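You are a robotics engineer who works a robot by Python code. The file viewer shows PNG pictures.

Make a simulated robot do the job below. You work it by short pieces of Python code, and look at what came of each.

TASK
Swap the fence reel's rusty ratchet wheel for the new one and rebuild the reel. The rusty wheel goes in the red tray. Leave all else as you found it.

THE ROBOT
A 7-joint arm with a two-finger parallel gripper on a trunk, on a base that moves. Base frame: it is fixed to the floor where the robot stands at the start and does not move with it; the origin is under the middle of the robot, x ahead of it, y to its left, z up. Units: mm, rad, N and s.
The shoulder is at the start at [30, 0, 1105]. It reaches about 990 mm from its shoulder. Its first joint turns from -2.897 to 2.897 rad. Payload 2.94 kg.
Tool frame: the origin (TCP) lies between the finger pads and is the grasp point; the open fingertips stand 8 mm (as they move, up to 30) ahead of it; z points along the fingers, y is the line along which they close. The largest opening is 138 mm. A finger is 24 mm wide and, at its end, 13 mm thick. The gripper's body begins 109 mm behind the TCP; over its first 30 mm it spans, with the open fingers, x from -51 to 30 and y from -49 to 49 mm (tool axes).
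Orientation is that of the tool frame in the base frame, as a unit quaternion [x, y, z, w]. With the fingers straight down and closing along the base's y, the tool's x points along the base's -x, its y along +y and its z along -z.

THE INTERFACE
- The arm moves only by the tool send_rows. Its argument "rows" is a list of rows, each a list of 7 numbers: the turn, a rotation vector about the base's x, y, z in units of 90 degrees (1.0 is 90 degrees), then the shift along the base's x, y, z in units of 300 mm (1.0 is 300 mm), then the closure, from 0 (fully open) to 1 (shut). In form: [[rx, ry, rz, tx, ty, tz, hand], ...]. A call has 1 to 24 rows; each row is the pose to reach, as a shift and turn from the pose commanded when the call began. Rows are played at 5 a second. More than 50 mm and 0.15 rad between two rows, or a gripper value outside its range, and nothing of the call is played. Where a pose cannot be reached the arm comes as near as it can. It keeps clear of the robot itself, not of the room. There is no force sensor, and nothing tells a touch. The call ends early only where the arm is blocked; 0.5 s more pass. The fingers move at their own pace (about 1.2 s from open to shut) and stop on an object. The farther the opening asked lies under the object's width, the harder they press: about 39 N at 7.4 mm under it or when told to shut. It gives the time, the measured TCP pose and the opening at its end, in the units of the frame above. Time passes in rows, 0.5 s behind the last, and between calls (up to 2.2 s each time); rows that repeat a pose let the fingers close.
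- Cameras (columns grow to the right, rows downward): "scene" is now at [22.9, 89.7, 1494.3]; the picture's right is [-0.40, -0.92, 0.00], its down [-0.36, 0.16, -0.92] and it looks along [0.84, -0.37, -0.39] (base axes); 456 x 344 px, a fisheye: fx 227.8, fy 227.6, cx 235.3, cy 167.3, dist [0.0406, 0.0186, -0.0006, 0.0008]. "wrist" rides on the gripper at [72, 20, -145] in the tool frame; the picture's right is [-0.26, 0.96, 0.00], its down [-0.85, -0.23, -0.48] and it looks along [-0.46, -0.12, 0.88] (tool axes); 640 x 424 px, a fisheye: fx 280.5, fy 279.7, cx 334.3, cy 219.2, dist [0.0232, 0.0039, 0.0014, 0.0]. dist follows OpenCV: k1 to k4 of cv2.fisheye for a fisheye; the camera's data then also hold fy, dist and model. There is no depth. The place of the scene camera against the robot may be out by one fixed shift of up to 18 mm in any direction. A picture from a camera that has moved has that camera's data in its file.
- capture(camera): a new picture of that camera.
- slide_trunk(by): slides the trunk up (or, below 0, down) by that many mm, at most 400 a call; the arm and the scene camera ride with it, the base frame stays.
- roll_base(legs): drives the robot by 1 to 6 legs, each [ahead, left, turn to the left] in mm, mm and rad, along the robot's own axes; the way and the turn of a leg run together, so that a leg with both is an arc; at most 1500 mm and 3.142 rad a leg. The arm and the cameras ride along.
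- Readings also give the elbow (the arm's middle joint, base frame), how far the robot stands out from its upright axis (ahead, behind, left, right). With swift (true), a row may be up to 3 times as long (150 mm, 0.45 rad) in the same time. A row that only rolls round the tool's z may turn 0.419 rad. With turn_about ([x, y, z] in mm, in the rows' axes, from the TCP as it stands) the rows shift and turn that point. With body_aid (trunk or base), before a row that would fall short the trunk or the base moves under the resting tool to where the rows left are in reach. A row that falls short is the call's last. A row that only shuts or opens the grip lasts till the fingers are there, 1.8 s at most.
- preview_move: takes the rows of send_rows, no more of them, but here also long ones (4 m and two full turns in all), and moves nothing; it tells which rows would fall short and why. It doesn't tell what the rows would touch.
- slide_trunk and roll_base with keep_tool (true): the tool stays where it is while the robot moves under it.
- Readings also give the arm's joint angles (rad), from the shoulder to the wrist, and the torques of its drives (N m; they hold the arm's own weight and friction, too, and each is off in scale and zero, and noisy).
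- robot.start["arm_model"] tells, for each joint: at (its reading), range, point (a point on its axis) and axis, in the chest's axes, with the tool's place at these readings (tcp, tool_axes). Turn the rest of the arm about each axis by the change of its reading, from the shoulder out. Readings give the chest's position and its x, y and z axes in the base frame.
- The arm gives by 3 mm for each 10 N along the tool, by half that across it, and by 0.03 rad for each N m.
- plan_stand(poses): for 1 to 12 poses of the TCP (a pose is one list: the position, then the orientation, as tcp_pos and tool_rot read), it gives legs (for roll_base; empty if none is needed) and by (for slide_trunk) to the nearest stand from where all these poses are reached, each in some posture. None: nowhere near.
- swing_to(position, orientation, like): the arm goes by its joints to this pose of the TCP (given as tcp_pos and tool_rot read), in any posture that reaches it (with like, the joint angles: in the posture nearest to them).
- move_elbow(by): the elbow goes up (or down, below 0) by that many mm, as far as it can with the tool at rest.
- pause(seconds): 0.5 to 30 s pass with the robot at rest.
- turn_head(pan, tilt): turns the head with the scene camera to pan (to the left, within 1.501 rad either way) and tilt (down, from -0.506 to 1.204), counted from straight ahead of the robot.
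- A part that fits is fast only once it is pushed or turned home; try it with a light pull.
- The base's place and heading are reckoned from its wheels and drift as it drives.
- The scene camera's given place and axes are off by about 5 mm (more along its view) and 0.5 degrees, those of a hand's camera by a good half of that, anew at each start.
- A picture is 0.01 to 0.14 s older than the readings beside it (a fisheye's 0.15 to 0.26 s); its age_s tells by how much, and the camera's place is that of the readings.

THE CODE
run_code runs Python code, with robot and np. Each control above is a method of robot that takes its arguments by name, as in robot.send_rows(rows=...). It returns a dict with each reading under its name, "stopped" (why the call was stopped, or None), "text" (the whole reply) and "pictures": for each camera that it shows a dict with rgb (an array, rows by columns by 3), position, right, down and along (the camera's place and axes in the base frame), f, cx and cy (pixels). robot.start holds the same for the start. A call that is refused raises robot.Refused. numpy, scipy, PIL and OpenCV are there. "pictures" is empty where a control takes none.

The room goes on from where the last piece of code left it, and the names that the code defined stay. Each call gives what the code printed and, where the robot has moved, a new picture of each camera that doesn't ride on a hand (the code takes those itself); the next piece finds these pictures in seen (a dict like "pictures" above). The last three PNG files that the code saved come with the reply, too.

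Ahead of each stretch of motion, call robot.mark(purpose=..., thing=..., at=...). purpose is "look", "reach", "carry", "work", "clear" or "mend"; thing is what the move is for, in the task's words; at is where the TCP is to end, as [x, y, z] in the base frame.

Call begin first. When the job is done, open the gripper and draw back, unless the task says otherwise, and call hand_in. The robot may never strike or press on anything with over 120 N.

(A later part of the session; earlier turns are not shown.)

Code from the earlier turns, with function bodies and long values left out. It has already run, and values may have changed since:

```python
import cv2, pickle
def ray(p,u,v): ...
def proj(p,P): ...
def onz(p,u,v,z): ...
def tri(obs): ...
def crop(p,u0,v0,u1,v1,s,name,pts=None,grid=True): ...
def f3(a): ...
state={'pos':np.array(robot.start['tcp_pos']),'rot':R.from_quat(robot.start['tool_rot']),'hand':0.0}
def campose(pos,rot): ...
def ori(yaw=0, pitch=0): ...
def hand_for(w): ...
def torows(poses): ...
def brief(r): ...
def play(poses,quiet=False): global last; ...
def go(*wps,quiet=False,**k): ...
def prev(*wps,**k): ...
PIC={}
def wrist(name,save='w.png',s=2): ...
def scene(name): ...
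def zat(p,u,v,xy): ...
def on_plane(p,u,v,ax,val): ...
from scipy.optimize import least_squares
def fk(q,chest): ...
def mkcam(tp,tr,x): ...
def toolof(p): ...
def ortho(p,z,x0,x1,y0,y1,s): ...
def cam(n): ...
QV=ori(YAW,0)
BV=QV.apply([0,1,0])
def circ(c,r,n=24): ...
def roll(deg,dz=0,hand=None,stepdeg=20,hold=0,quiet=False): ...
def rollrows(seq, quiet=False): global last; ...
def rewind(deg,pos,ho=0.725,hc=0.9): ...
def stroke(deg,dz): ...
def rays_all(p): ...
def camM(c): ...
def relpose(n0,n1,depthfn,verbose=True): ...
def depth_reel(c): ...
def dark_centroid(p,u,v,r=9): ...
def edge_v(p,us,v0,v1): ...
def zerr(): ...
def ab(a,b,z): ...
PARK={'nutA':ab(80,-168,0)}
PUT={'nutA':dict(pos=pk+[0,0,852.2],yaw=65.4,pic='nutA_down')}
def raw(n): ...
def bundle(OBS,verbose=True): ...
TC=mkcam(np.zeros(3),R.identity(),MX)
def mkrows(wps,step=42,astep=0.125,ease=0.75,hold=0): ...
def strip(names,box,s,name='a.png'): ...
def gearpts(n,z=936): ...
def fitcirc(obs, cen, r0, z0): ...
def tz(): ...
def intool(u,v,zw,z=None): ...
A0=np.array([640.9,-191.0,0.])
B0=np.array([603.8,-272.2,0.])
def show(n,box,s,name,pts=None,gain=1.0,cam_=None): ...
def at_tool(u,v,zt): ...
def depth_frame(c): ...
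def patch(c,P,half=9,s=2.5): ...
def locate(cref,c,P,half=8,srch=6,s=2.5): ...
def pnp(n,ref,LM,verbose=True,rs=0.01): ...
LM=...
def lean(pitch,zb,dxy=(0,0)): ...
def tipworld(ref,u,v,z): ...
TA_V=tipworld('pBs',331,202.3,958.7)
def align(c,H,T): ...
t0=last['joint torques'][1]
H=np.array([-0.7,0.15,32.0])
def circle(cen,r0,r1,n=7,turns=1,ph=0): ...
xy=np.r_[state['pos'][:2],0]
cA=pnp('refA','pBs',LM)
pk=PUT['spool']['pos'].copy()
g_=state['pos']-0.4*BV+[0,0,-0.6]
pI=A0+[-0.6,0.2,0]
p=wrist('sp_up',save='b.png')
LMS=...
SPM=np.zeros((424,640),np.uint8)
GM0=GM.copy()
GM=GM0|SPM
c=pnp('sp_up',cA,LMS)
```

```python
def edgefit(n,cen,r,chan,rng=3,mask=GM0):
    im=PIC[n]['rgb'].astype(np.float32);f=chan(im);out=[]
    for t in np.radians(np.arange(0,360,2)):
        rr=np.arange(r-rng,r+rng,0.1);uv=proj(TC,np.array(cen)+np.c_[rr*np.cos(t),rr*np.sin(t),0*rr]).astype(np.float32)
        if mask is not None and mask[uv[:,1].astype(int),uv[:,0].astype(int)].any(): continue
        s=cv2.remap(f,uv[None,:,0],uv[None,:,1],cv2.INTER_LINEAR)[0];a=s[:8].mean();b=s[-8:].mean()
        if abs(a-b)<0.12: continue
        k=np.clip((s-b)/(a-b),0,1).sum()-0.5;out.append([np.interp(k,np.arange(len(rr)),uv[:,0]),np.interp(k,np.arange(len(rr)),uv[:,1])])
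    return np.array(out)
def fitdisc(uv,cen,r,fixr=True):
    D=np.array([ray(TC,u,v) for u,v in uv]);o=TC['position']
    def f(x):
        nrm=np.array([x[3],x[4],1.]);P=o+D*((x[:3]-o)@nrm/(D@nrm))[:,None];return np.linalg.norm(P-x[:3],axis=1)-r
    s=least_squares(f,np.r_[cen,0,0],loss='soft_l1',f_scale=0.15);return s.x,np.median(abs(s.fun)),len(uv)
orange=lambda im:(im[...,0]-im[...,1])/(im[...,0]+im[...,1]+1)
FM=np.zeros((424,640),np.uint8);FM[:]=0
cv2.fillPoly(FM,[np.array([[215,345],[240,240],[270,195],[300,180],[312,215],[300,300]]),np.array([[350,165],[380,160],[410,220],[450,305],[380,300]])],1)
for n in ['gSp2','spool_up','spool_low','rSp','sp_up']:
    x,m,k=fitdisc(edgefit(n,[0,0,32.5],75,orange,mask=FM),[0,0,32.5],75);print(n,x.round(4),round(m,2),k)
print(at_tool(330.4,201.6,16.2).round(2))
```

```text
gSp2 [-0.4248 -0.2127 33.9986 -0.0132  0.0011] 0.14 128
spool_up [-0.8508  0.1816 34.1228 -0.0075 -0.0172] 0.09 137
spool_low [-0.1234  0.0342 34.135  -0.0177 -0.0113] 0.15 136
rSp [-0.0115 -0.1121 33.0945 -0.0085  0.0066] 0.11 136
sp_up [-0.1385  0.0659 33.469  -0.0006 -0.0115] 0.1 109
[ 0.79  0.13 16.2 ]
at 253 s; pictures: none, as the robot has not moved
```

```python
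Hs=np.array([0.35,0.0,17.3])
def aligns(c,T=None):
    e,z=align(c,Hs,TA_V);print('  bottom',round(z-66,1));return e,z-66
e,zb=aligns(c)
tgt=state['pos']+e+[0,0,946.5-zb];t0=last['joint torques'][1]
go((tgt+[0,0,17],None,None),(tgt,None,None),step=5,hold=1);print(last['joint torques'][1]-t0)
p=wrist('sp_1',save=None);c=pnp('sp_1',cA,LMS);e,zb=aligns(c)
```

```text
offset world [ 0.7  -0.62] tool [-0.27  0.89] part bottom z 1034.6
  bottom 968.6
t 254.2 tcp [642.2, -190.9, 1031.6] err [ 1.2  0.5 -0.3] rerr [0.002 0.001 0.   ] w 36.1 stop None 
   q [0.405, 0.84, 0.227, 0.89, -0.169, 1.428, 1.772] tau [-0.1, -25.23, 0.8, -10.14, -0.02, 0.11, -0.03] chest [-0.3, -0.6, 1104.0]
0.5399999999999991
sp_1 n 22 TCP [ 640.6 -190.7 1032. ] vs read [-1.6  0.2  0.4] tilt [-0.0021 -0.0024] med 0.04
  offset world [ 0.07 -0.82] tool [-0.71  0.4 ] part bottom z 1014.7
  bottom 948.7
at 254 s; pictures: scene
```

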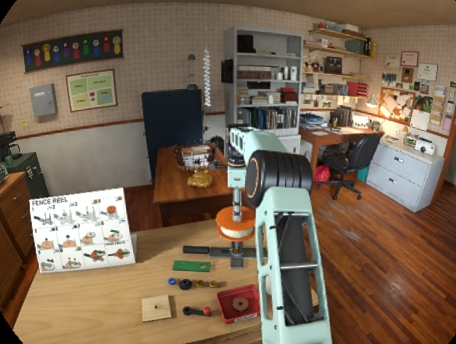

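```python
tgt=state['pos']+e*0.9+[0,0,942.0-zb]
play([(tgt+[0,0,5],QV,0.84),(tgt+[0,0,3],QV,0.84),(tgt+[0,0,1.2],QV,0.84),(tgt,QV,0.84),(tgt,QV,0.84)]);print(last['joint torques'][1]-t0)
p=wrist('sp_2',save=None);c=pnp('sp_2',cA,LMS);e,zb=aligns(c)
strip(['sp_up','sp_2'],(295,165,365,235),8,'a.png')
```

```text
t 255.3 tcp [640.5, -192.7, 1025.8] err [-0.6 -0.5  0.6] rerr [0.002 0.001 0.   ] w 36.1 stop None 
   q [0.407, 0.846, 0.225, 0.894, -0.169, 1.417, 1.77] tau [0.19, -25.06, 0.72, -9.35, -0.09, -0.19, 0.0] chest [-0.5, -0.5, 1104.1]
0.7100000000000009
sp_2 n 22 TCP [ 641.6 -192.1 1026. ] vs read [1.1 0.6 0.2] tilt [-0.0019 -0.0025] med 0.04
  offset world [-0.98  0.55] tool [ 0.1  -1.12] part bottom z 1008.7
  bottom 942.7
at 255 s; pictures: scene, a.png
```

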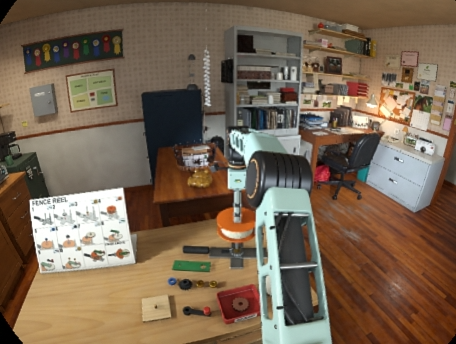

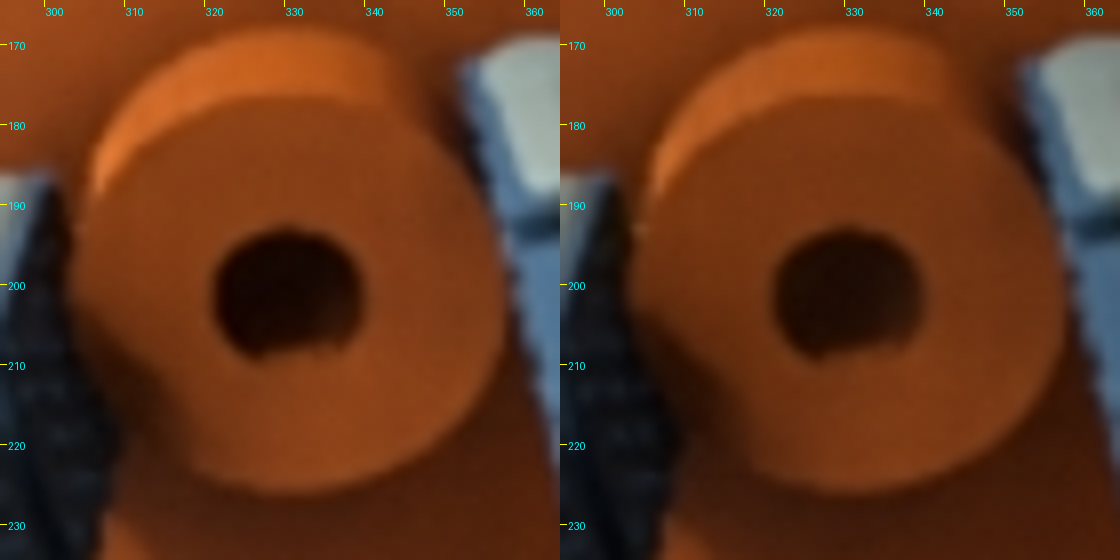

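```python
cen=state['pos']+e*0.75+[0,0,-1.0]
robot.mark(purpose='work',thing='orange spool',at=cen.tolist())
play([(cen+[0,0,1],QV,0.84)]+circle(cen,0.6,1.3,turns=1.5)+[(cen+[0,0,-1],QV,0.84)]*2);print(last['joint torques'][1]-t0)
p=wrist('sp_3',save=None);c=pnp('sp_3',cA,LMS);e,zb=aligns(c)
strip(['sp_up','sp_3'],(295,165,365,235),8,'a.png')
```

```text
t 258.2 tcp [640.5, -192.6, 1022.7] err [ 0.2 -0.9 -0.5] rerr [0.002 0.001 0.   ] w 36.1 stop None 
   q [0.407, 0.841, 0.225, 0.913, -0.168, 1.403, 1.772] tau [-0.04, -25.36, 0.71, -10.0, -0.09, 0.03, 0.0] chest [-0.2, -0.5, 1104.0]
0.41000000000000014
sp_3 n 22 TCP [ 640.2 -191.  1023.5] vs read [-0.3  1.6  0.8] tilt [-0.0036 -0.0017] med 0.04
  offset world [ 0.4  -0.58] tool [-0.36  0.61] part bottom z 1006.2
  bottom 940.2
at 258 s; pictures: scene, a.png
```

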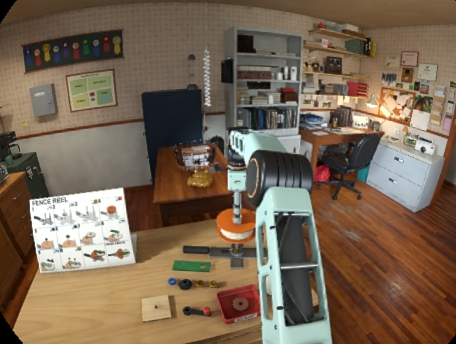

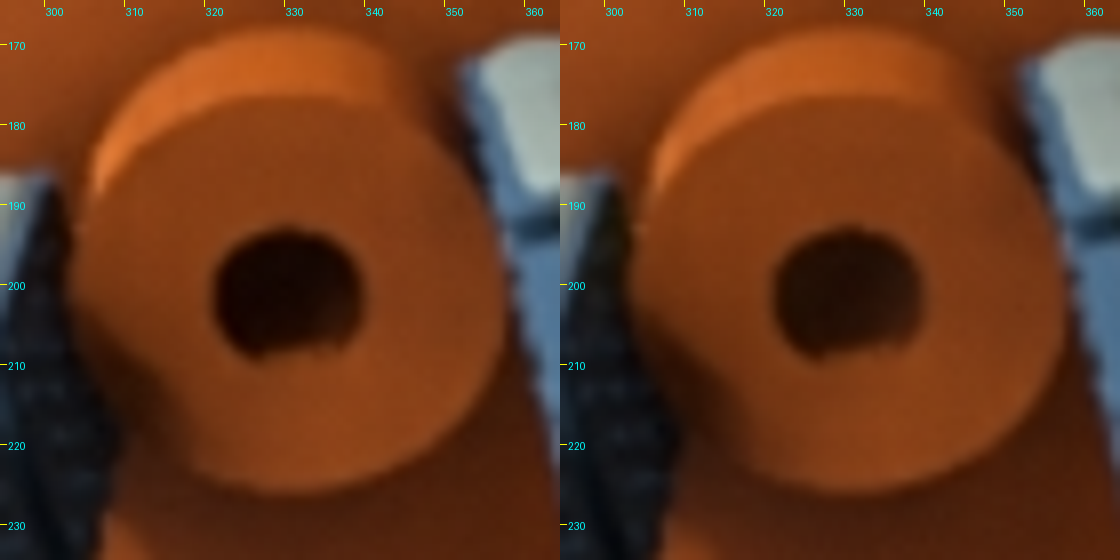

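```python
robot.mark(purpose='carry',thing='orange spool',at=np.r_[state['pos'][:2],931].tolist())
go((state['pos']+[0.2,-0.2,-4],None,None),step=2,ease=0);print(zerr(),last['joint torques'][1]-t0)
p=wrist('sp_4',save=None);c=pnp('sp_4',cA,LMS);e,zb=aligns(c)
if zb<937.5 and last['joint torques'][1]-t0<2:
    go((state['pos']+[0,0,-30],None,None),step=7,ease=0);print(zerr(),last['joint torques'][1]-t0)
    assert zerr()<2.5
    go((np.r_[state['pos'][:2],929.3],None,None),step=12,hold=1);print(zerr(),last['joint torques'][1]-t0)
    p=wrist('sp_5',save='b.png');c=pnp('sp_5',cA,LMS);e,zb=aligns(c)
    strip(['gSp','sp_5'],(285,155,375,255),7,'a.png')
```

```text
t 259.3 tcp [641.2, -193.0, 1017.3] err [ 0.7 -1.1 -1.9] rerr [0.004 0.    0.004] w 36.1 stop None 
   q [0.408, 0.846, 0.223, 0.915, -0.166, 1.398, 1.77] tau [1.24, -25.4, 0.55, -10.52, -0.31, -0.14, -0.05] chest [-0.4, -0.4, 1104.0]
-1.557274668834225 0.370000000000001
sp_4 n 22 TCP [ 641.  -191.7 1019. ] vs read [-0.2  1.3  1.7] tilt [-0.001  -0.0036] med 0.07
  offset world [-0.28  0.11] tool [-0.01 -0.3 ] part bottom z 1001.7
  bottom 935.7
t 260.8 tcp [640.4, -192.2, 989.0] err [-0.1 -0.3 -0.2] rerr [0.004 0.    0.004] w 36.1 stop None 
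   q [0.407, 0.86, 0.215, 0.974, -0.166, 1.323, 1.775] tau [0.24, -25.28, 0.75, -9.92, -0.08, -0.49, 0.0] chest [-0.5, -0.5, 1104.0]
-0.5271071384806874 0.48999999999999844
t 262.3 tcp [641.7, -191.4, 932.0] err [1.2 0.5 2.7] rerr [ 0.003 -0.001  0.004] w 36.1 stop None 
   q [0.403, 0.908, 0.197, 1.052, -0.164, 1.196, 1.777] tau [0.52, -22.35, 0.54, -8.47, -0.11, -0.28, -0.03] chest [-0.9, -0.3, 1104.2]
1.970967657645815 3.419999999999998
sp_5 n 15 TCP [ 640.8 -191.2  932.1] vs read [-0.9  0.2  0.1] tilt [-0.0046 -0.0028] med 0.08
  offset world [-0.21 -0.35] tool [-0.4  -0.04] part bottom z 914.8
  bottom 848.8
at 262 s; pictures: scene, b.png, a.png
```

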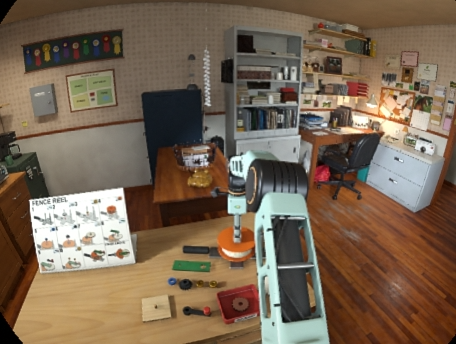

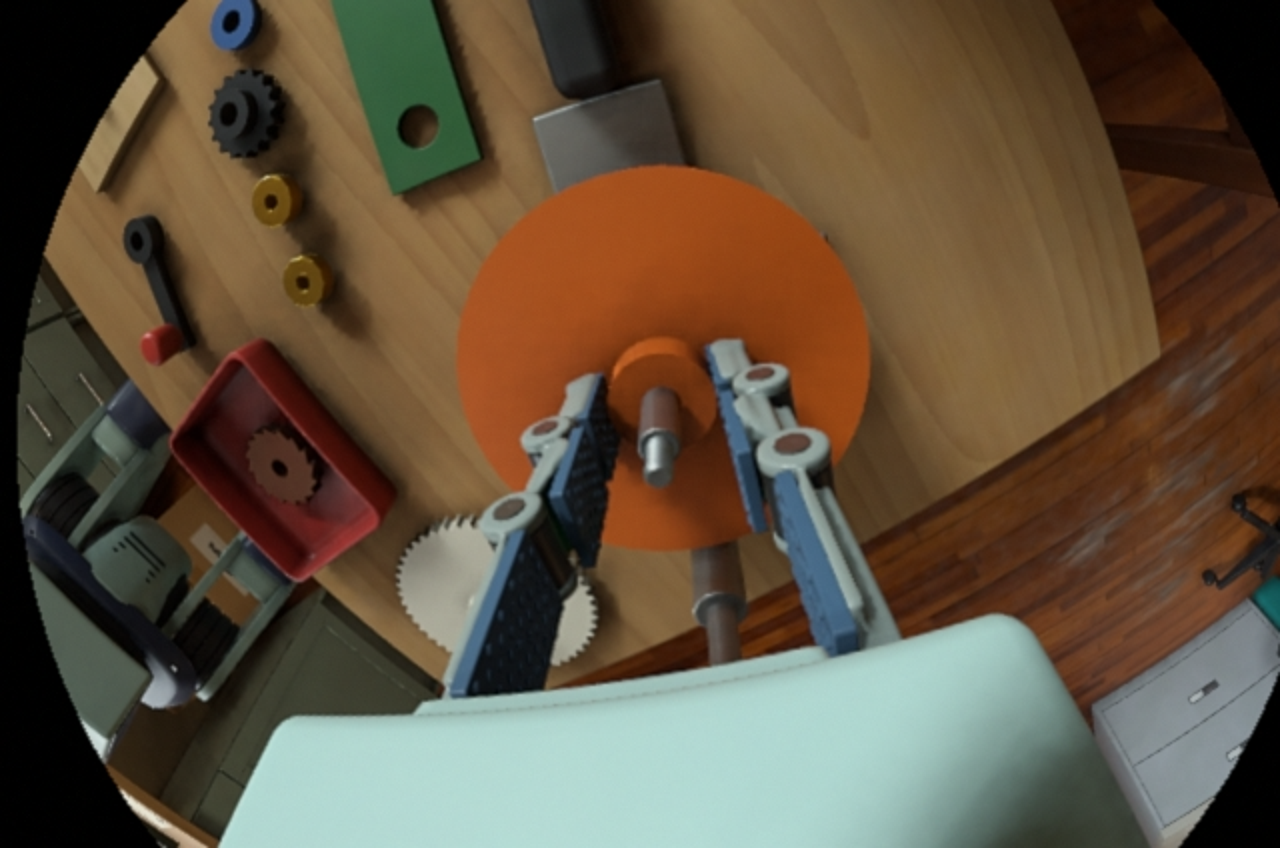

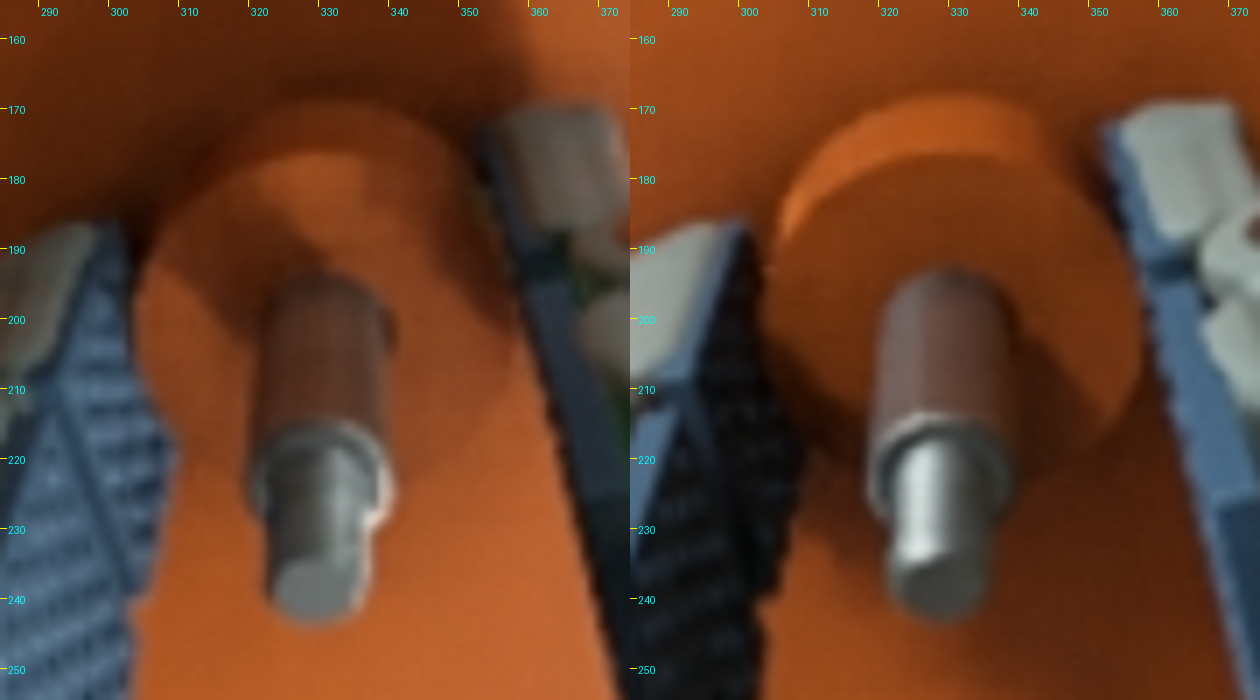

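```python
robot.mark(purpose='clear',thing='orange spool',at=(A0+[0,0,1000]).tolist())
xy=np.r_[state['pos'][:2],0];GM=GM0.copy()
play([(xy+[0,0,931],QV,0.62)],quiet=True)
go((xy+[0,0,992],QV,0.64),hold=1)
p=wrist('refA2',save='b.png')
LMT=[P for P in LMS if np.linalg.norm(P[:2]-PARK['blue'][:2])>20 and np.linalg.norm(P[:2]-PARK['pinion'][:2])>20]
cA2=pnp('refA2',cA,LMS)
show('refA2',(305,140,360,215),13,'a.png',proj(cA2,np.vstack([circ(TA_V,3.3,12),circ(np.r_[TA_V[:2],943.6],6,16),circ(np.r_[TA_V[:2],915],18,16)])),1.3)
cw=cam('way1');Pb=onz(cw,340.5,20.3,828);Pp=onz(cw,304.3,49.7,839);print(Pb.round(1),Pp.round(1))
pk=np.r_[Pb[:2],0]
robot.mark(purpose='reach',thing='blue spacer',at=(pk+[0,0,851.5]).tolist())
go((xy+[-4,30,1000],QV,None),(pk+[8,-50,965],QV,0.66),(pk+[0,0,895],QV,0.66),(pk+[0,0,852],QV,0.66),hold=1)
p=wrist('rBl0',save=None);strip(['blue_rel','rBl0'],(285,155,375,235),6,'c.png')
```

```text
t 264.3 tcp [642.1, -194.9, 991.7] err [ 1.6 -3.  -0.3] rerr [ 0.003 -0.001  0.004] w 49.2 stop None 
   q [0.415, 0.862, 0.23, 0.96, -0.178, 1.335, 1.777] tau [0.23, -22.76, 0.65, -8.63, -0.05, 0.0, -0.02] chest [-0.1, 0.1, 1103.1]
refA2 n 21 TCP [ 641.8 -192.6  993.1] vs read [-0.3  2.3  1.4] tilt [-0.0013 -0.0002] med 0.09
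[590.2  81.9 828. ] [560.5  40.  839. ]
t 266.7 tcp [589.4, 81.2, 851.0] err [-0.8 -0.7 -1. ] rerr [-0.002  0.003 -0.001] w 47.1 stop None 
   q [0.012, 0.817, 0.234, 1.494, -0.227, 0.859, 2.299] tau [-0.04, -21.94, 1.03, -6.71, -0.05, -0.07, 0.03] chest [0.6, -0.3, 1105.6]
at 267 s; pictures: scene, b.png, a.png, c.png
```

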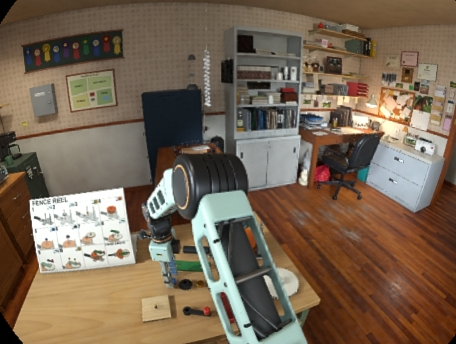

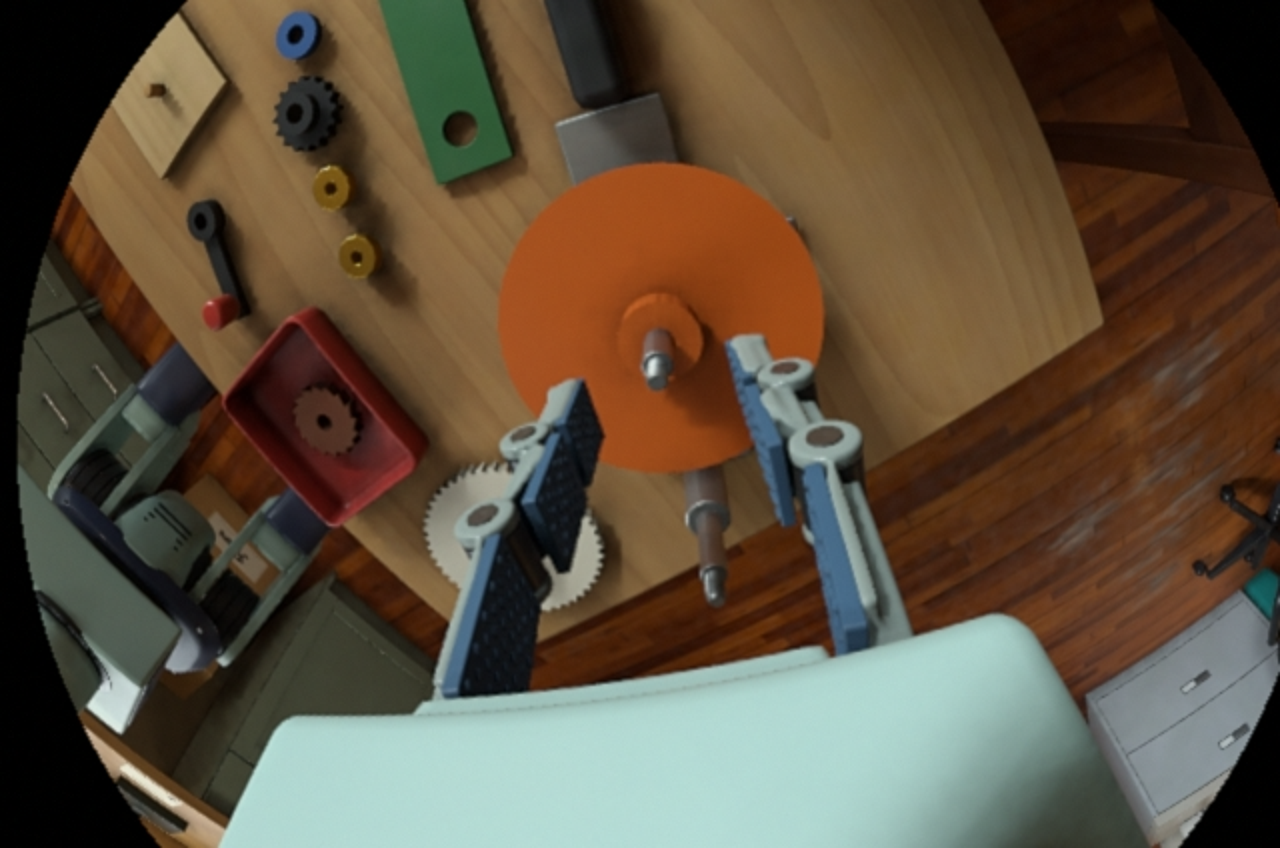

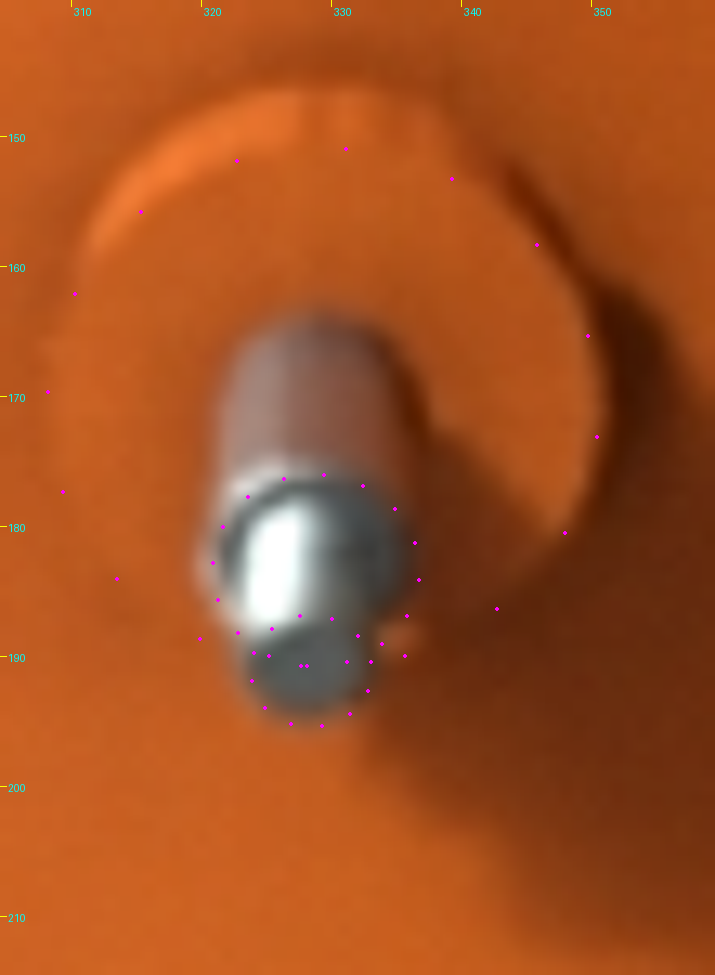

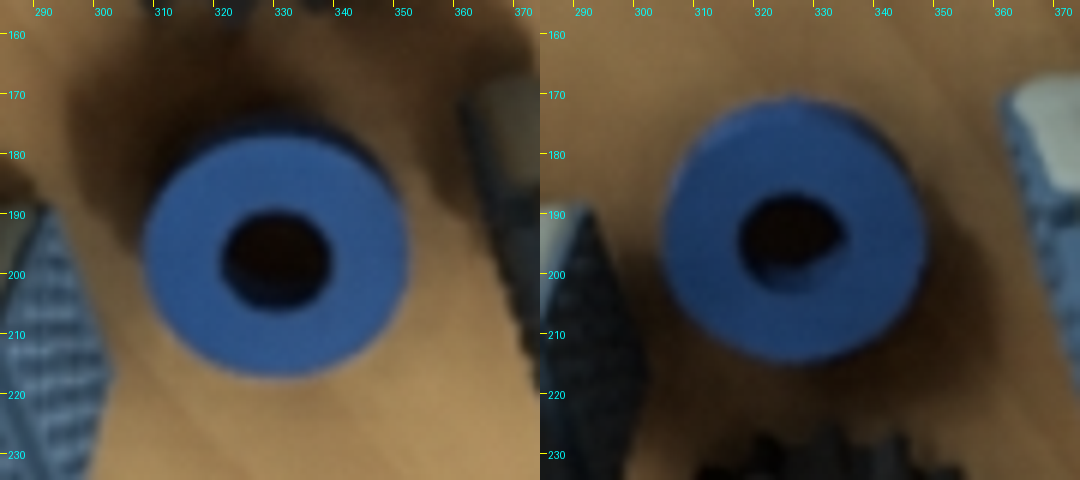

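```python
TA2=onz(cA2,328.0,190.5,958.7);print(TA2,TA_V)
e=intool(326.5,195,828);e[2]=0;print(e.round(1))
g_=state['pos']+QV.apply(e)*0.9
play([(g_,QV,0.68),(g_,QV,0.7),(g_,QV,0.87)]);zg=tz();p=wrist('rBl',save=None)
robot.mark(purpose='carry',thing='blue spacer',at=(A0+[0,0,947]).tolist())
pI=A0+[-0.5,0.3,0]
go((g_+[0,-1,40],QV,None),(g_+[12,-60,120],QV,None),(pI+[-6,28,1008],QV,None),(pI+[0,0,996],QV,None),hold=1)
p=wrist('bl_up',save=None);c=pnp('bl_up',cA2,LMT)
print(zg,'post in tool',c['tr'].inv().apply(TA2-c['tp']).round(2))
show('bl_up',(303,165,358,222),16,'a.png',proj(c,circ(TA2,3.3,12)),1.8)
```

```text
[ 640.93891128 -190.59482372  958.7       ] [ 640.8441507  -191.19110535  958.7       ]
[ 3.  -2.1  0. ]
t 267.8 tcp [590.1, 83.6, 851.8] err [ 0.5 -1.5 -0.2] rerr [-0.003  0.001 -0.001] w 30.0 stop None 
   q [0.007, 0.813, 0.234, 1.499, -0.225, 0.855, 2.304] tau [0.29, -21.02, 1.03, -7.01, -0.06, 0.04, 0.0] chest [0.4, -0.3, 1105.6]
t 270.4 tcp [640.1, -190.5, 995.8] err [-0.3  0.2 -0.2] rerr [-0.003  0.001 -0.001] w 30.0 stop None 
   q [0.412, 0.85, 0.232, 0.977, -0.18, 1.332, 1.785] tau [-0.2, -23.39, 0.5, -8.06, -0.13, -0.07, 0.05] chest [0.3, -0.2, 1105.4]
bl_up n 20 TCP [ 640.1 -189.1  995.6] vs read [ 0.   1.4 -0.2] tilt [0.002  0.0008] med 0.08
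852.252236503746 post in tool [-0.92  1.41 36.91]
at 270 s; pictures: scene, a.png
```

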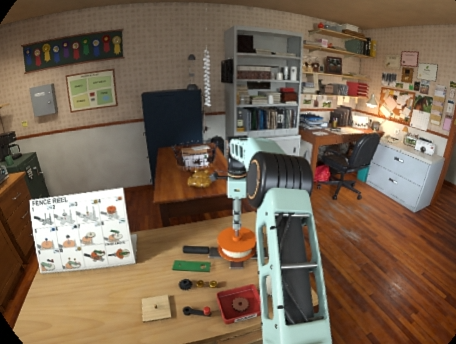

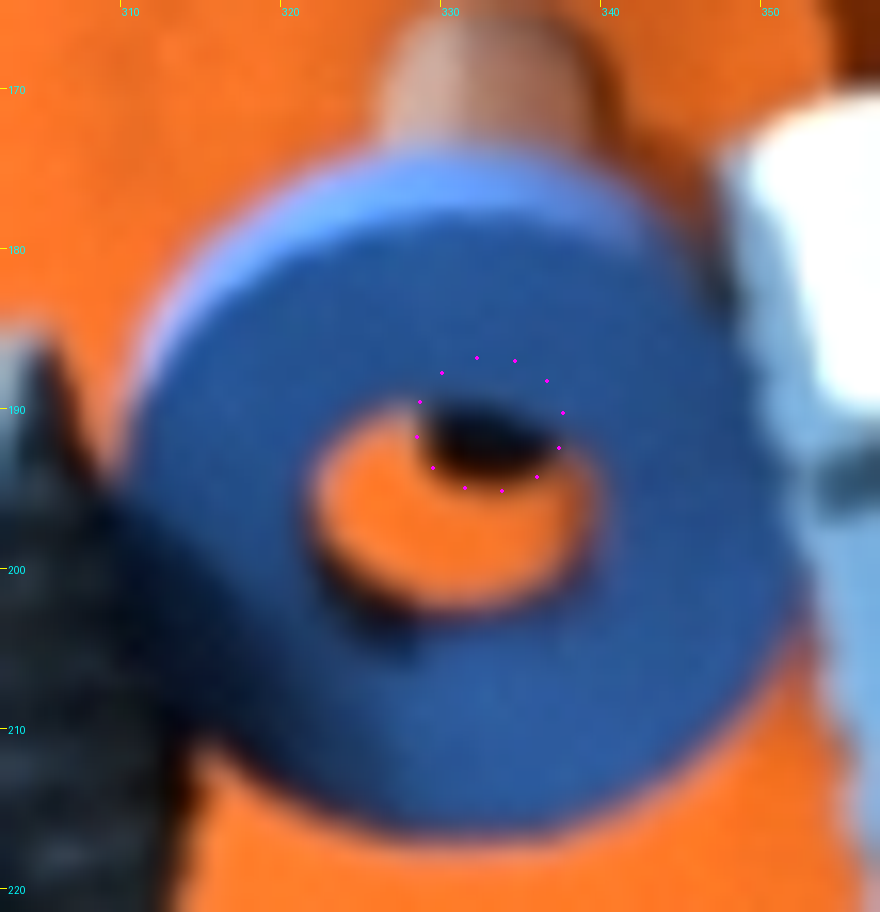

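```python
def meas(name,ref,LMk,H,T):
    wrist(name,save=None);c=pnp(name,ref,LMk,verbose=False);e,zb=align(c,H,T);return c,e,zb
def thread_on(tag,ref,LMk,H,T,zsh,c,thing,stop1=True):
    # from above the stud: over the stud, then past the shoulder at zsh
    t0=last['joint torques'][1];q=state['rot'];h=state['hand']
    e,zb=align(c,H,T)
    tgt=state['pos']+e+[0,0,zsh+3.5-zb]
    go((tgt+[0,0,max(1,zb-zsh-8)*0.8],None,None),(tgt,None,None),step=6,hold=1,quiet=True)
    c,e,zb=meas(tag+'_1',ref,LMk,H,T)
    assert zb<zsh+7,'stopped on the stud'
    tgt=state['pos']+e*0.85+[0,0,zsh-2.0-zb]
    play([(tgt+[0,0,4],q,h),(tgt+[0,0,2],q,h),(tgt,q,h),(tgt,q,h)],quiet=True)
    c,e,zb=meas(tag+'_2',ref,LMk,H,T);print('  load',round(last['joint torques'][1]-t0,1))
    k=0
    while zb>zsh-1.2 and k<3:
        k+=1;cen=state['pos']+e*0.7+[0,0,0.7 if k>1 else 0.4]
        robot.mark(purpose='work',thing=thing,at=cen.tolist())
        play(circle(cen,1.3,0.7,turns=1.5,ph=k*2.)+[(cen+[0,0,-0.7],q,h)]*2,quiet=True)
        c,e,zb=meas(tag+'_w%d'%k,ref,LMk,H,T);print('  load',round(last['joint torques'][1]-t0,1))
    return c,e,zb
H=np.array([-0.75,0,32.3])
c,e,zb=thread_on('bl',cA2,LMT,H,TA2,944.2,c,'blue spacer')
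strip([n for n in PIC if n.startswith('bl_')],(303,170,358,222),6)
```

```text
offset world [ 1.2  -0.74] tool [-0.17  1.4 ] part bottom z 963.3
  offset world [-1.3  -0.13] tool [-0.66 -1.13] part bottom z 949.6
  offset world [0.4  0.55] tool [0.66 0.13] part bottom z 944.6
  load 3.2
  offset world [ 0.16 -0.21] tool [-0.13  0.23] part bottom z 942.1
  load 0.7
at 275 s; pictures: scene, a.png
```

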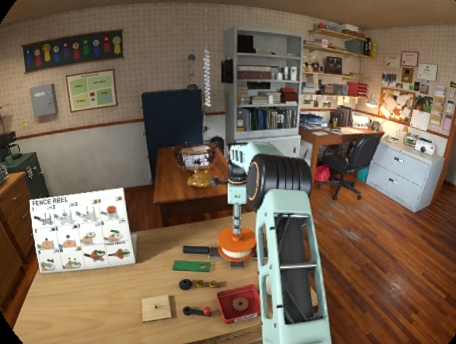

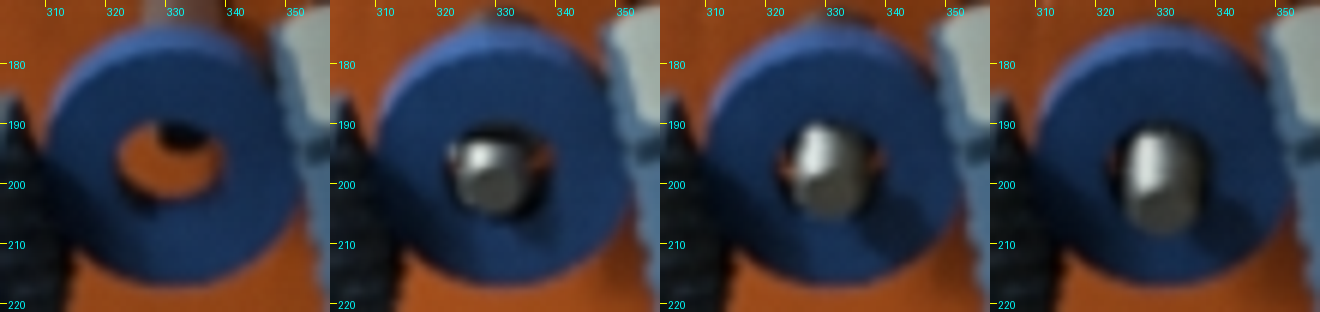

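```python
t0=last['joint torques'][1]
robot.mark(purpose='carry',thing='blue spacer',at=(state['pos']+[0,0,915-zb]).tolist())
go((state['pos']+[0,0,913.3-zb],None,None),step=6,hold=1);print(last['joint torques'][1]-t0)
c,e,zb=meas('bl_seat',cA2,LMT,H,TA2)
assert zb<916.5
robot.mark(purpose='clear',thing='blue spacer',at=(A0+[0,0,1000]).tolist())
xy=np.r_[state['pos'][:2],0]
play([(state['pos']+[0,0,1],QV,0.66)],quiet=True)
p=wrist('bl_rel',save=None)
pk=np.array([559.3,42.0,0])
robot.mark(purpose='reach',thing='black pinion',at=(pk+[0,0,861]).tolist())
go((xy+[0,0,988],QV,None),(xy+[-10,35,1002],QV,None),(pk+[12,-45,968],QV,0.69),(pk+[0,0,905],QV,0.69),(pk+[0,0,862],QV,0.69),hold=1)
p=wrist('rPi0',save=None);strip(['gBl0','bl_rel','pinion_rel','rPi0'],(290,150,372,235),4,'a.png')
```

```text
t 276.3 tcp [642.3, -191.7, 947.3] err [ 1.5 -0.5  3.4] rerr [-0.003  0.001  0.002] w 30.0 stop None 
   q [0.407, 0.895, 0.213, 1.033, -0.178, 1.23, 1.785] tau [-0.14, -19.11, 0.25, -6.29, -0.06, -0.25, 0.03] chest [-0.5, 0.4, 1105.4]
3.5500000000000007
  offset world [-1.05 -0.63] tool [-1.01 -0.69] part bottom z 916.9
Traceback (most recent call last):
  File "code109", line 6, in <module>
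    assert zb<916.5
           ^^^^^^^^
AssertionError
at 276 s; pictures: scene
```

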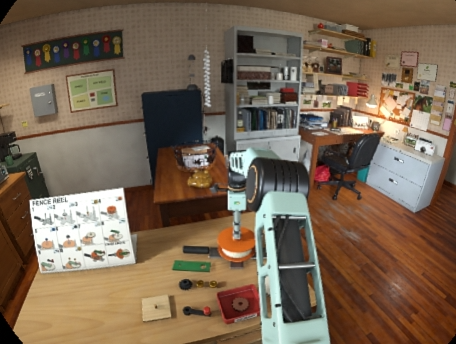

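```python
robot.mark(purpose='clear',thing='blue spacer',at=(A0+[0,0,1000]).tolist())
xy=np.r_[state['pos'][:2],0]
play([(state['pos']+[0,0,2.5],QV,0.87),(state['pos']+[0,0,2.5],QV,0.66)])
p=wrist('bl_rel',save=None);strip(['gBl','bl_seat','gBl0','bl_rel'],(295,150,367,235),5,'a.png')
```

```text
t 277.1 tcp [642.4, -190.7, 946.0] err [ 1.6  0.5 -0.4] rerr [-0.003  0.001  0.002] w 47.0 stop None 
   q [0.407, 0.894, 0.213, 1.038, -0.176, 1.225, 1.787] tau [0.2, -22.83, 0.73, -8.02, -0.04, -0.07, 0.0] chest [-0.3, -0.1, 1105.6]
at 277 s; pictures: scene, a.png
```

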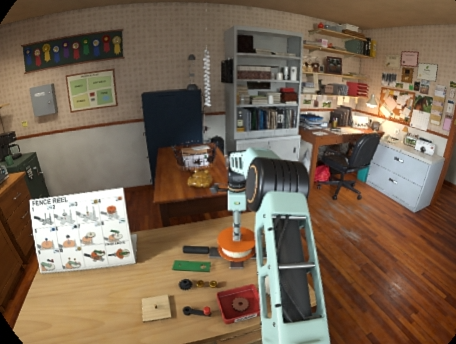

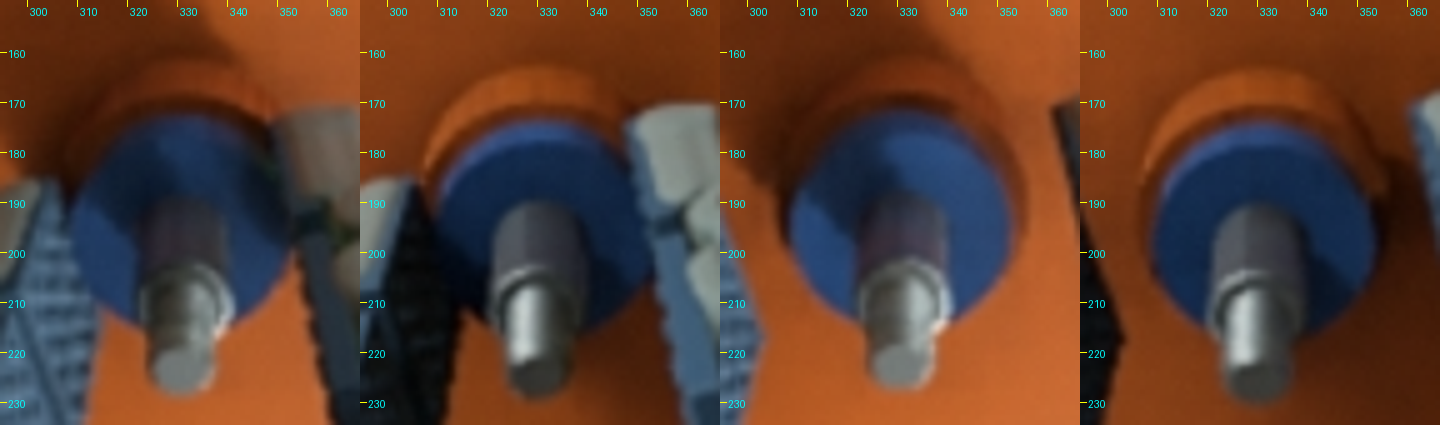

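```python
pk=np.array([559.3,42.0,0])
robot.mark(purpose='reach',thing='black pinion',at=(pk+[0,0,861]).tolist())
go((xy+[0,0,988],QV,None),(xy+[-10,35,1002],QV,None),(pk+[12,-45,968],QV,0.69),(pk+[0,0,905],QV,0.69),(pk+[0,0,862],QV,0.69),hold=1)
p=wrist('rPi0',save=None);show('rPi0',(290,150,372,235),9,'a.png',None,2.5)
```

```text
t 279.5 tcp [558.8, 44.3, 859.8] err [-0.5  2.3 -2.2] rerr [-0.004 -0.    -0.001] w 42.8 stop None 
   q [0.087, 0.719, 0.239, 1.655, -0.225, 0.794, 2.253] tau [0.6, -20.41, 1.04, -6.53, 0.01, -0.08, -0.04] chest [-0.2, -0.2, 1105.9]
at 280 s; pictures: scene, a.png
```

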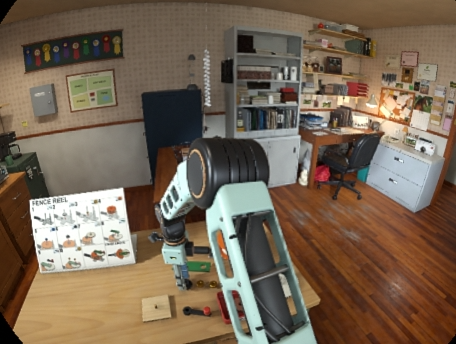

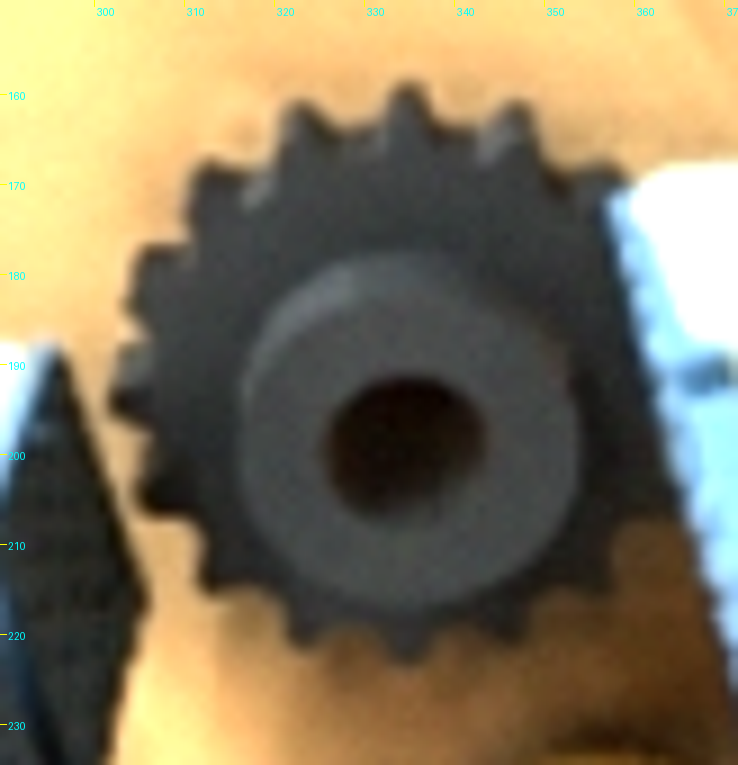

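```python
e=at_tool(334.7,199.5,22);e[2]=0;print(e.round(1))
g_=state['pos']+QV.apply(e)*0.9
play([(g_,QV,0.70),(g_,QV,0.72),(g_,QV,0.9)]);zg=tz();p=wrist('rPi',save=None)
robot.mark(purpose='carry',thing='black pinion',at=(A0+[0,0,964]).tolist())
pI=A0+[-0.2,0,0]
go((g_+[0,-1,40],QV,None),(g_+[18,-55,120],QV,None),(pI+[-10,28,1016],QV,None),(pI+[0,0,1005],QV,None),hold=1)
p=wrist('pi_up',save=None);c=pnp('pi_up',cA2,LMT)
print(zg,'post in tool',c['tr'].inv().apply(TA2-c['tp']).round(2))
show('pi_up',(303,150,358,226),13,'a.png',proj(c,circ(TA2,3.3,12)),2.2)
```

```text
[-1.1  2.5  0. ]
t 280.8 tcp [560.6, 41.9, 859.8] err [-0.4  1.7 -2.2] rerr [-0.003 -0.002 -0.001] w 25.9 stop None 
   q [0.091, 0.721, 0.239, 1.649, -0.225, 0.796, 2.248] tau [0.15, -20.02, 0.92, -6.54, -0.07, -0.04, 0.01] chest [-0.3, -0.1, 1105.9]
t 283.2 tcp [641.3, -189.5, 1003.9] err [ 0.6  1.5 -1.1] rerr [0.002 0.001 0.002] w 25.9 stop None 
   q [0.396, 0.852, 0.202, 0.944, -0.154, 1.361, 1.772] tau [-0.19, -23.84, 0.36, -8.32, -0.14, -0.03, 0.05] chest [-0.1, -0.2, 1105.8]
pi_up n 19 TCP [ 640.3 -187.2 1006.5] vs read [-1.   2.3  2.6] tilt [ 0.0028 -0.0025] med 0.09
860.8982304422589 post in tool [-2.89  2.13 47.75]
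at 283 s; pictures: scene, a.png
```

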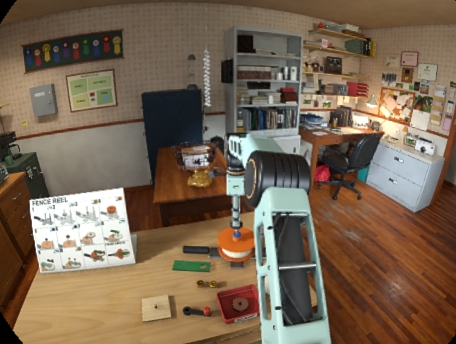

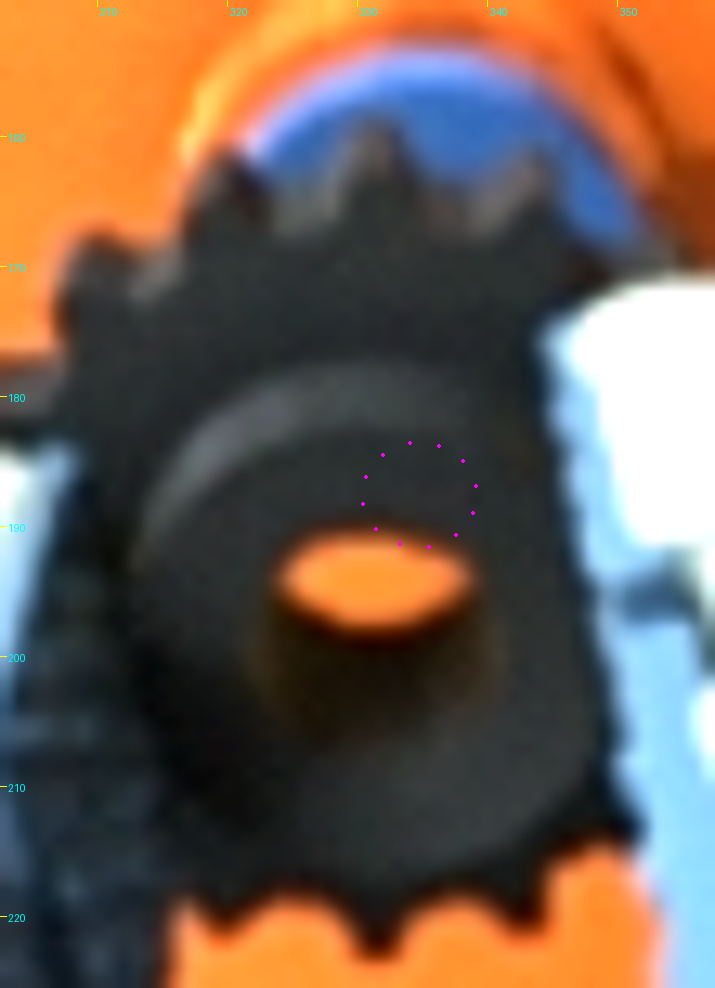

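```python
def thread_on(tag,ref,LMk,H,T,zsh,c,thing,ztip=958.7):
    t0=last['joint torques'][1];q=state['rot'];h=state['hand']
    e,zb=align(c,H,T)
    tgt=state['pos']+e*0.9+[0,0,zsh+3.5-zb]
    up=min(ztip+3.5,zb)-(zsh+3.5)
    play([(tgt+[0,0,up],q,h),(tgt+[0,0,up-2],q,h),(tgt+[0,0,up*0.5],q,h),(tgt+[0,0,up*0.15],q,h),(tgt,q,h),(tgt,q,h)],quiet=True)
    c,e,zb=meas(tag+'_1',ref,LMk,H,T)
    assert zb<zsh+7.5,'stopped on the stud'
    tgt=state['pos']+e*0.75+[0,0,zsh-2.0-zb]
    play([(tgt+[0,0,4],q,h),(tgt+[0,0,2],q,h),(tgt,q,h),(tgt,q,h)],quiet=True)
    c,e,zb=meas(tag+'_2',ref,LMk,H,T);print('  load',round(last['joint torques'][1]-t0,1))
    k=0
    while (zb>zsh-1.2 or last['joint torques'][1]-t0>2.2) and k<2:
        k+=1;cen=state['pos']+e*0.7+[0,0,0.7 if k>1 else 0.4]
        robot.mark(purpose='work',thing=thing,at=cen.tolist())
        play(circle(cen,1.3,0.7,turns=1.5,ph=k*2.)+[(cen+[0,0,-0.7],q,h)]*2,quiet=True)
        c,e,zb=meas(tag+'_w%d'%k,ref,LMk,H,T);print('  load',round(last['joint torques'][1]-t0,1))
    return c,e,zb
h_=at_tool(331.3,194.4,31.5);print(h_.round(2));H=np.array([h_[0],h_[1],41.0])
c,e,zb=thread_on('pi',cA2,LMT,H,TA2,944.6,c,'black pinion')
strip([n for n in PIC if n.startswith('pi_')],(298,155,362,228),5)
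```

```text
[-0.83  0.14 31.5 ]
  offset world [ 0.93 -2.68] tool [-2.05  1.97] part bottom z 965.5
  offset world [-0.77  2.15] tool [ 1.63 -1.6 ] part bottom z 946.6
  offset world [-0.75  1.25] tool [ 0.82 -1.21] part bottom z 945.3
  load 3.8
  offset world [ 0.03 -0.25] tool [-0.21  0.13] part bottom z 943.6
  load 1.0
  offset world [-0.27  0.06] tool [-0.06 -0.27] part bottom z 942.8
  load 0.4
at 291 s; pictures: scene, a.png
```

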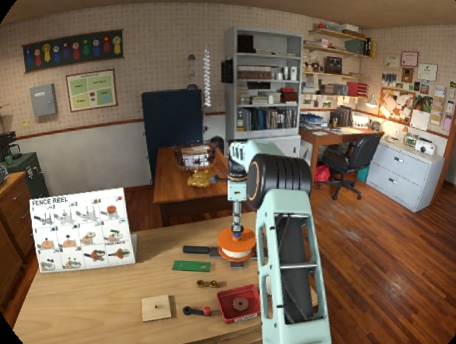

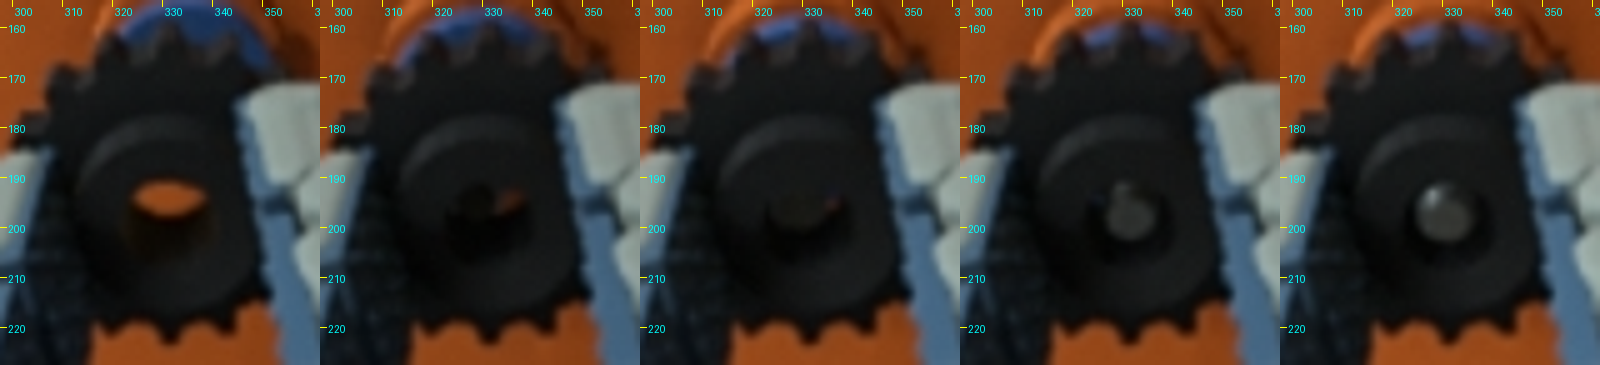

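```python
print('hole cmd',state['pos']+QV.apply(H))
t0=last['joint torques'][1]
robot.mark(purpose='carry',thing='black pinion',at=(state['pos']+[0,0,924-zb]).tolist())
go((state['pos']+[0,0,922.3-zb],None,None),step=6,hold=1);print(last['joint torques'][1]-t0)
c,e,zb=meas('pi_seat',cA2,LMT,H,TA2)
assert zb<925.5 and last['joint torques'][1]-t0>1
robot.mark(purpose='clear',thing='black pinion',at=(A0+[0,0,1000]).tolist())
xy=np.r_[state['pos'][:2],0]
play([(state['pos']+[0,0,1.8],QV,0.69)],quiet=True)
p=wrist('pi_rel',save=None)
pk=np.array([440.3,-262.2,0])
robot.mark(purpose='reach',thing='white gear',at=(pk+[0,0,861]).tolist())
go((xy+[0,0,995],QV,None),(xy+[-12,-25,1025],QV,None),(B0+[0,0,1030],QV,0.66),hold=1)
p=wrist('refB',save='b.png')
strip(['gPi0','pi_rel'],(290,150,372,235),6,'a.png')
```

```text
hole cmd [ 640.24038534 -191.92126968  942.37410452]
t 291.7 tcp [640.3, -190.5, 965.7] err [-0.2  0.6  2.9] rerr [ 0.001 -0.002  0.   ] w 25.9 stop None 
   q [0.41, 0.874, 0.22, 1.018, -0.175, 1.264, 1.784] tau [1.31, -18.88, -0.62, -6.41, -0.48, 0.17, -0.03] chest [-0.7, 0.2, 1105.2]
4.600000000000001
  offset world [-0.09 -0.52] tool [-0.51  0.13] part bottom z 925.1
t 293.9 tcp [604.5, -270.7, 1029.8] err [ 0.7  1.5 -0.2] rerr [0.002 0.004 0.002] w 46.5 stop None 
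   q [0.532, 0.824, 0.197, 0.92, -0.145, 1.414, 1.625] tau [-0.13, -22.83, 0.14, -8.61, -0.14, 0.1, 0.04] chest [1.0, -0.9, 1104.3]
at 294 s; pictures: scene, b.png, a.png
```

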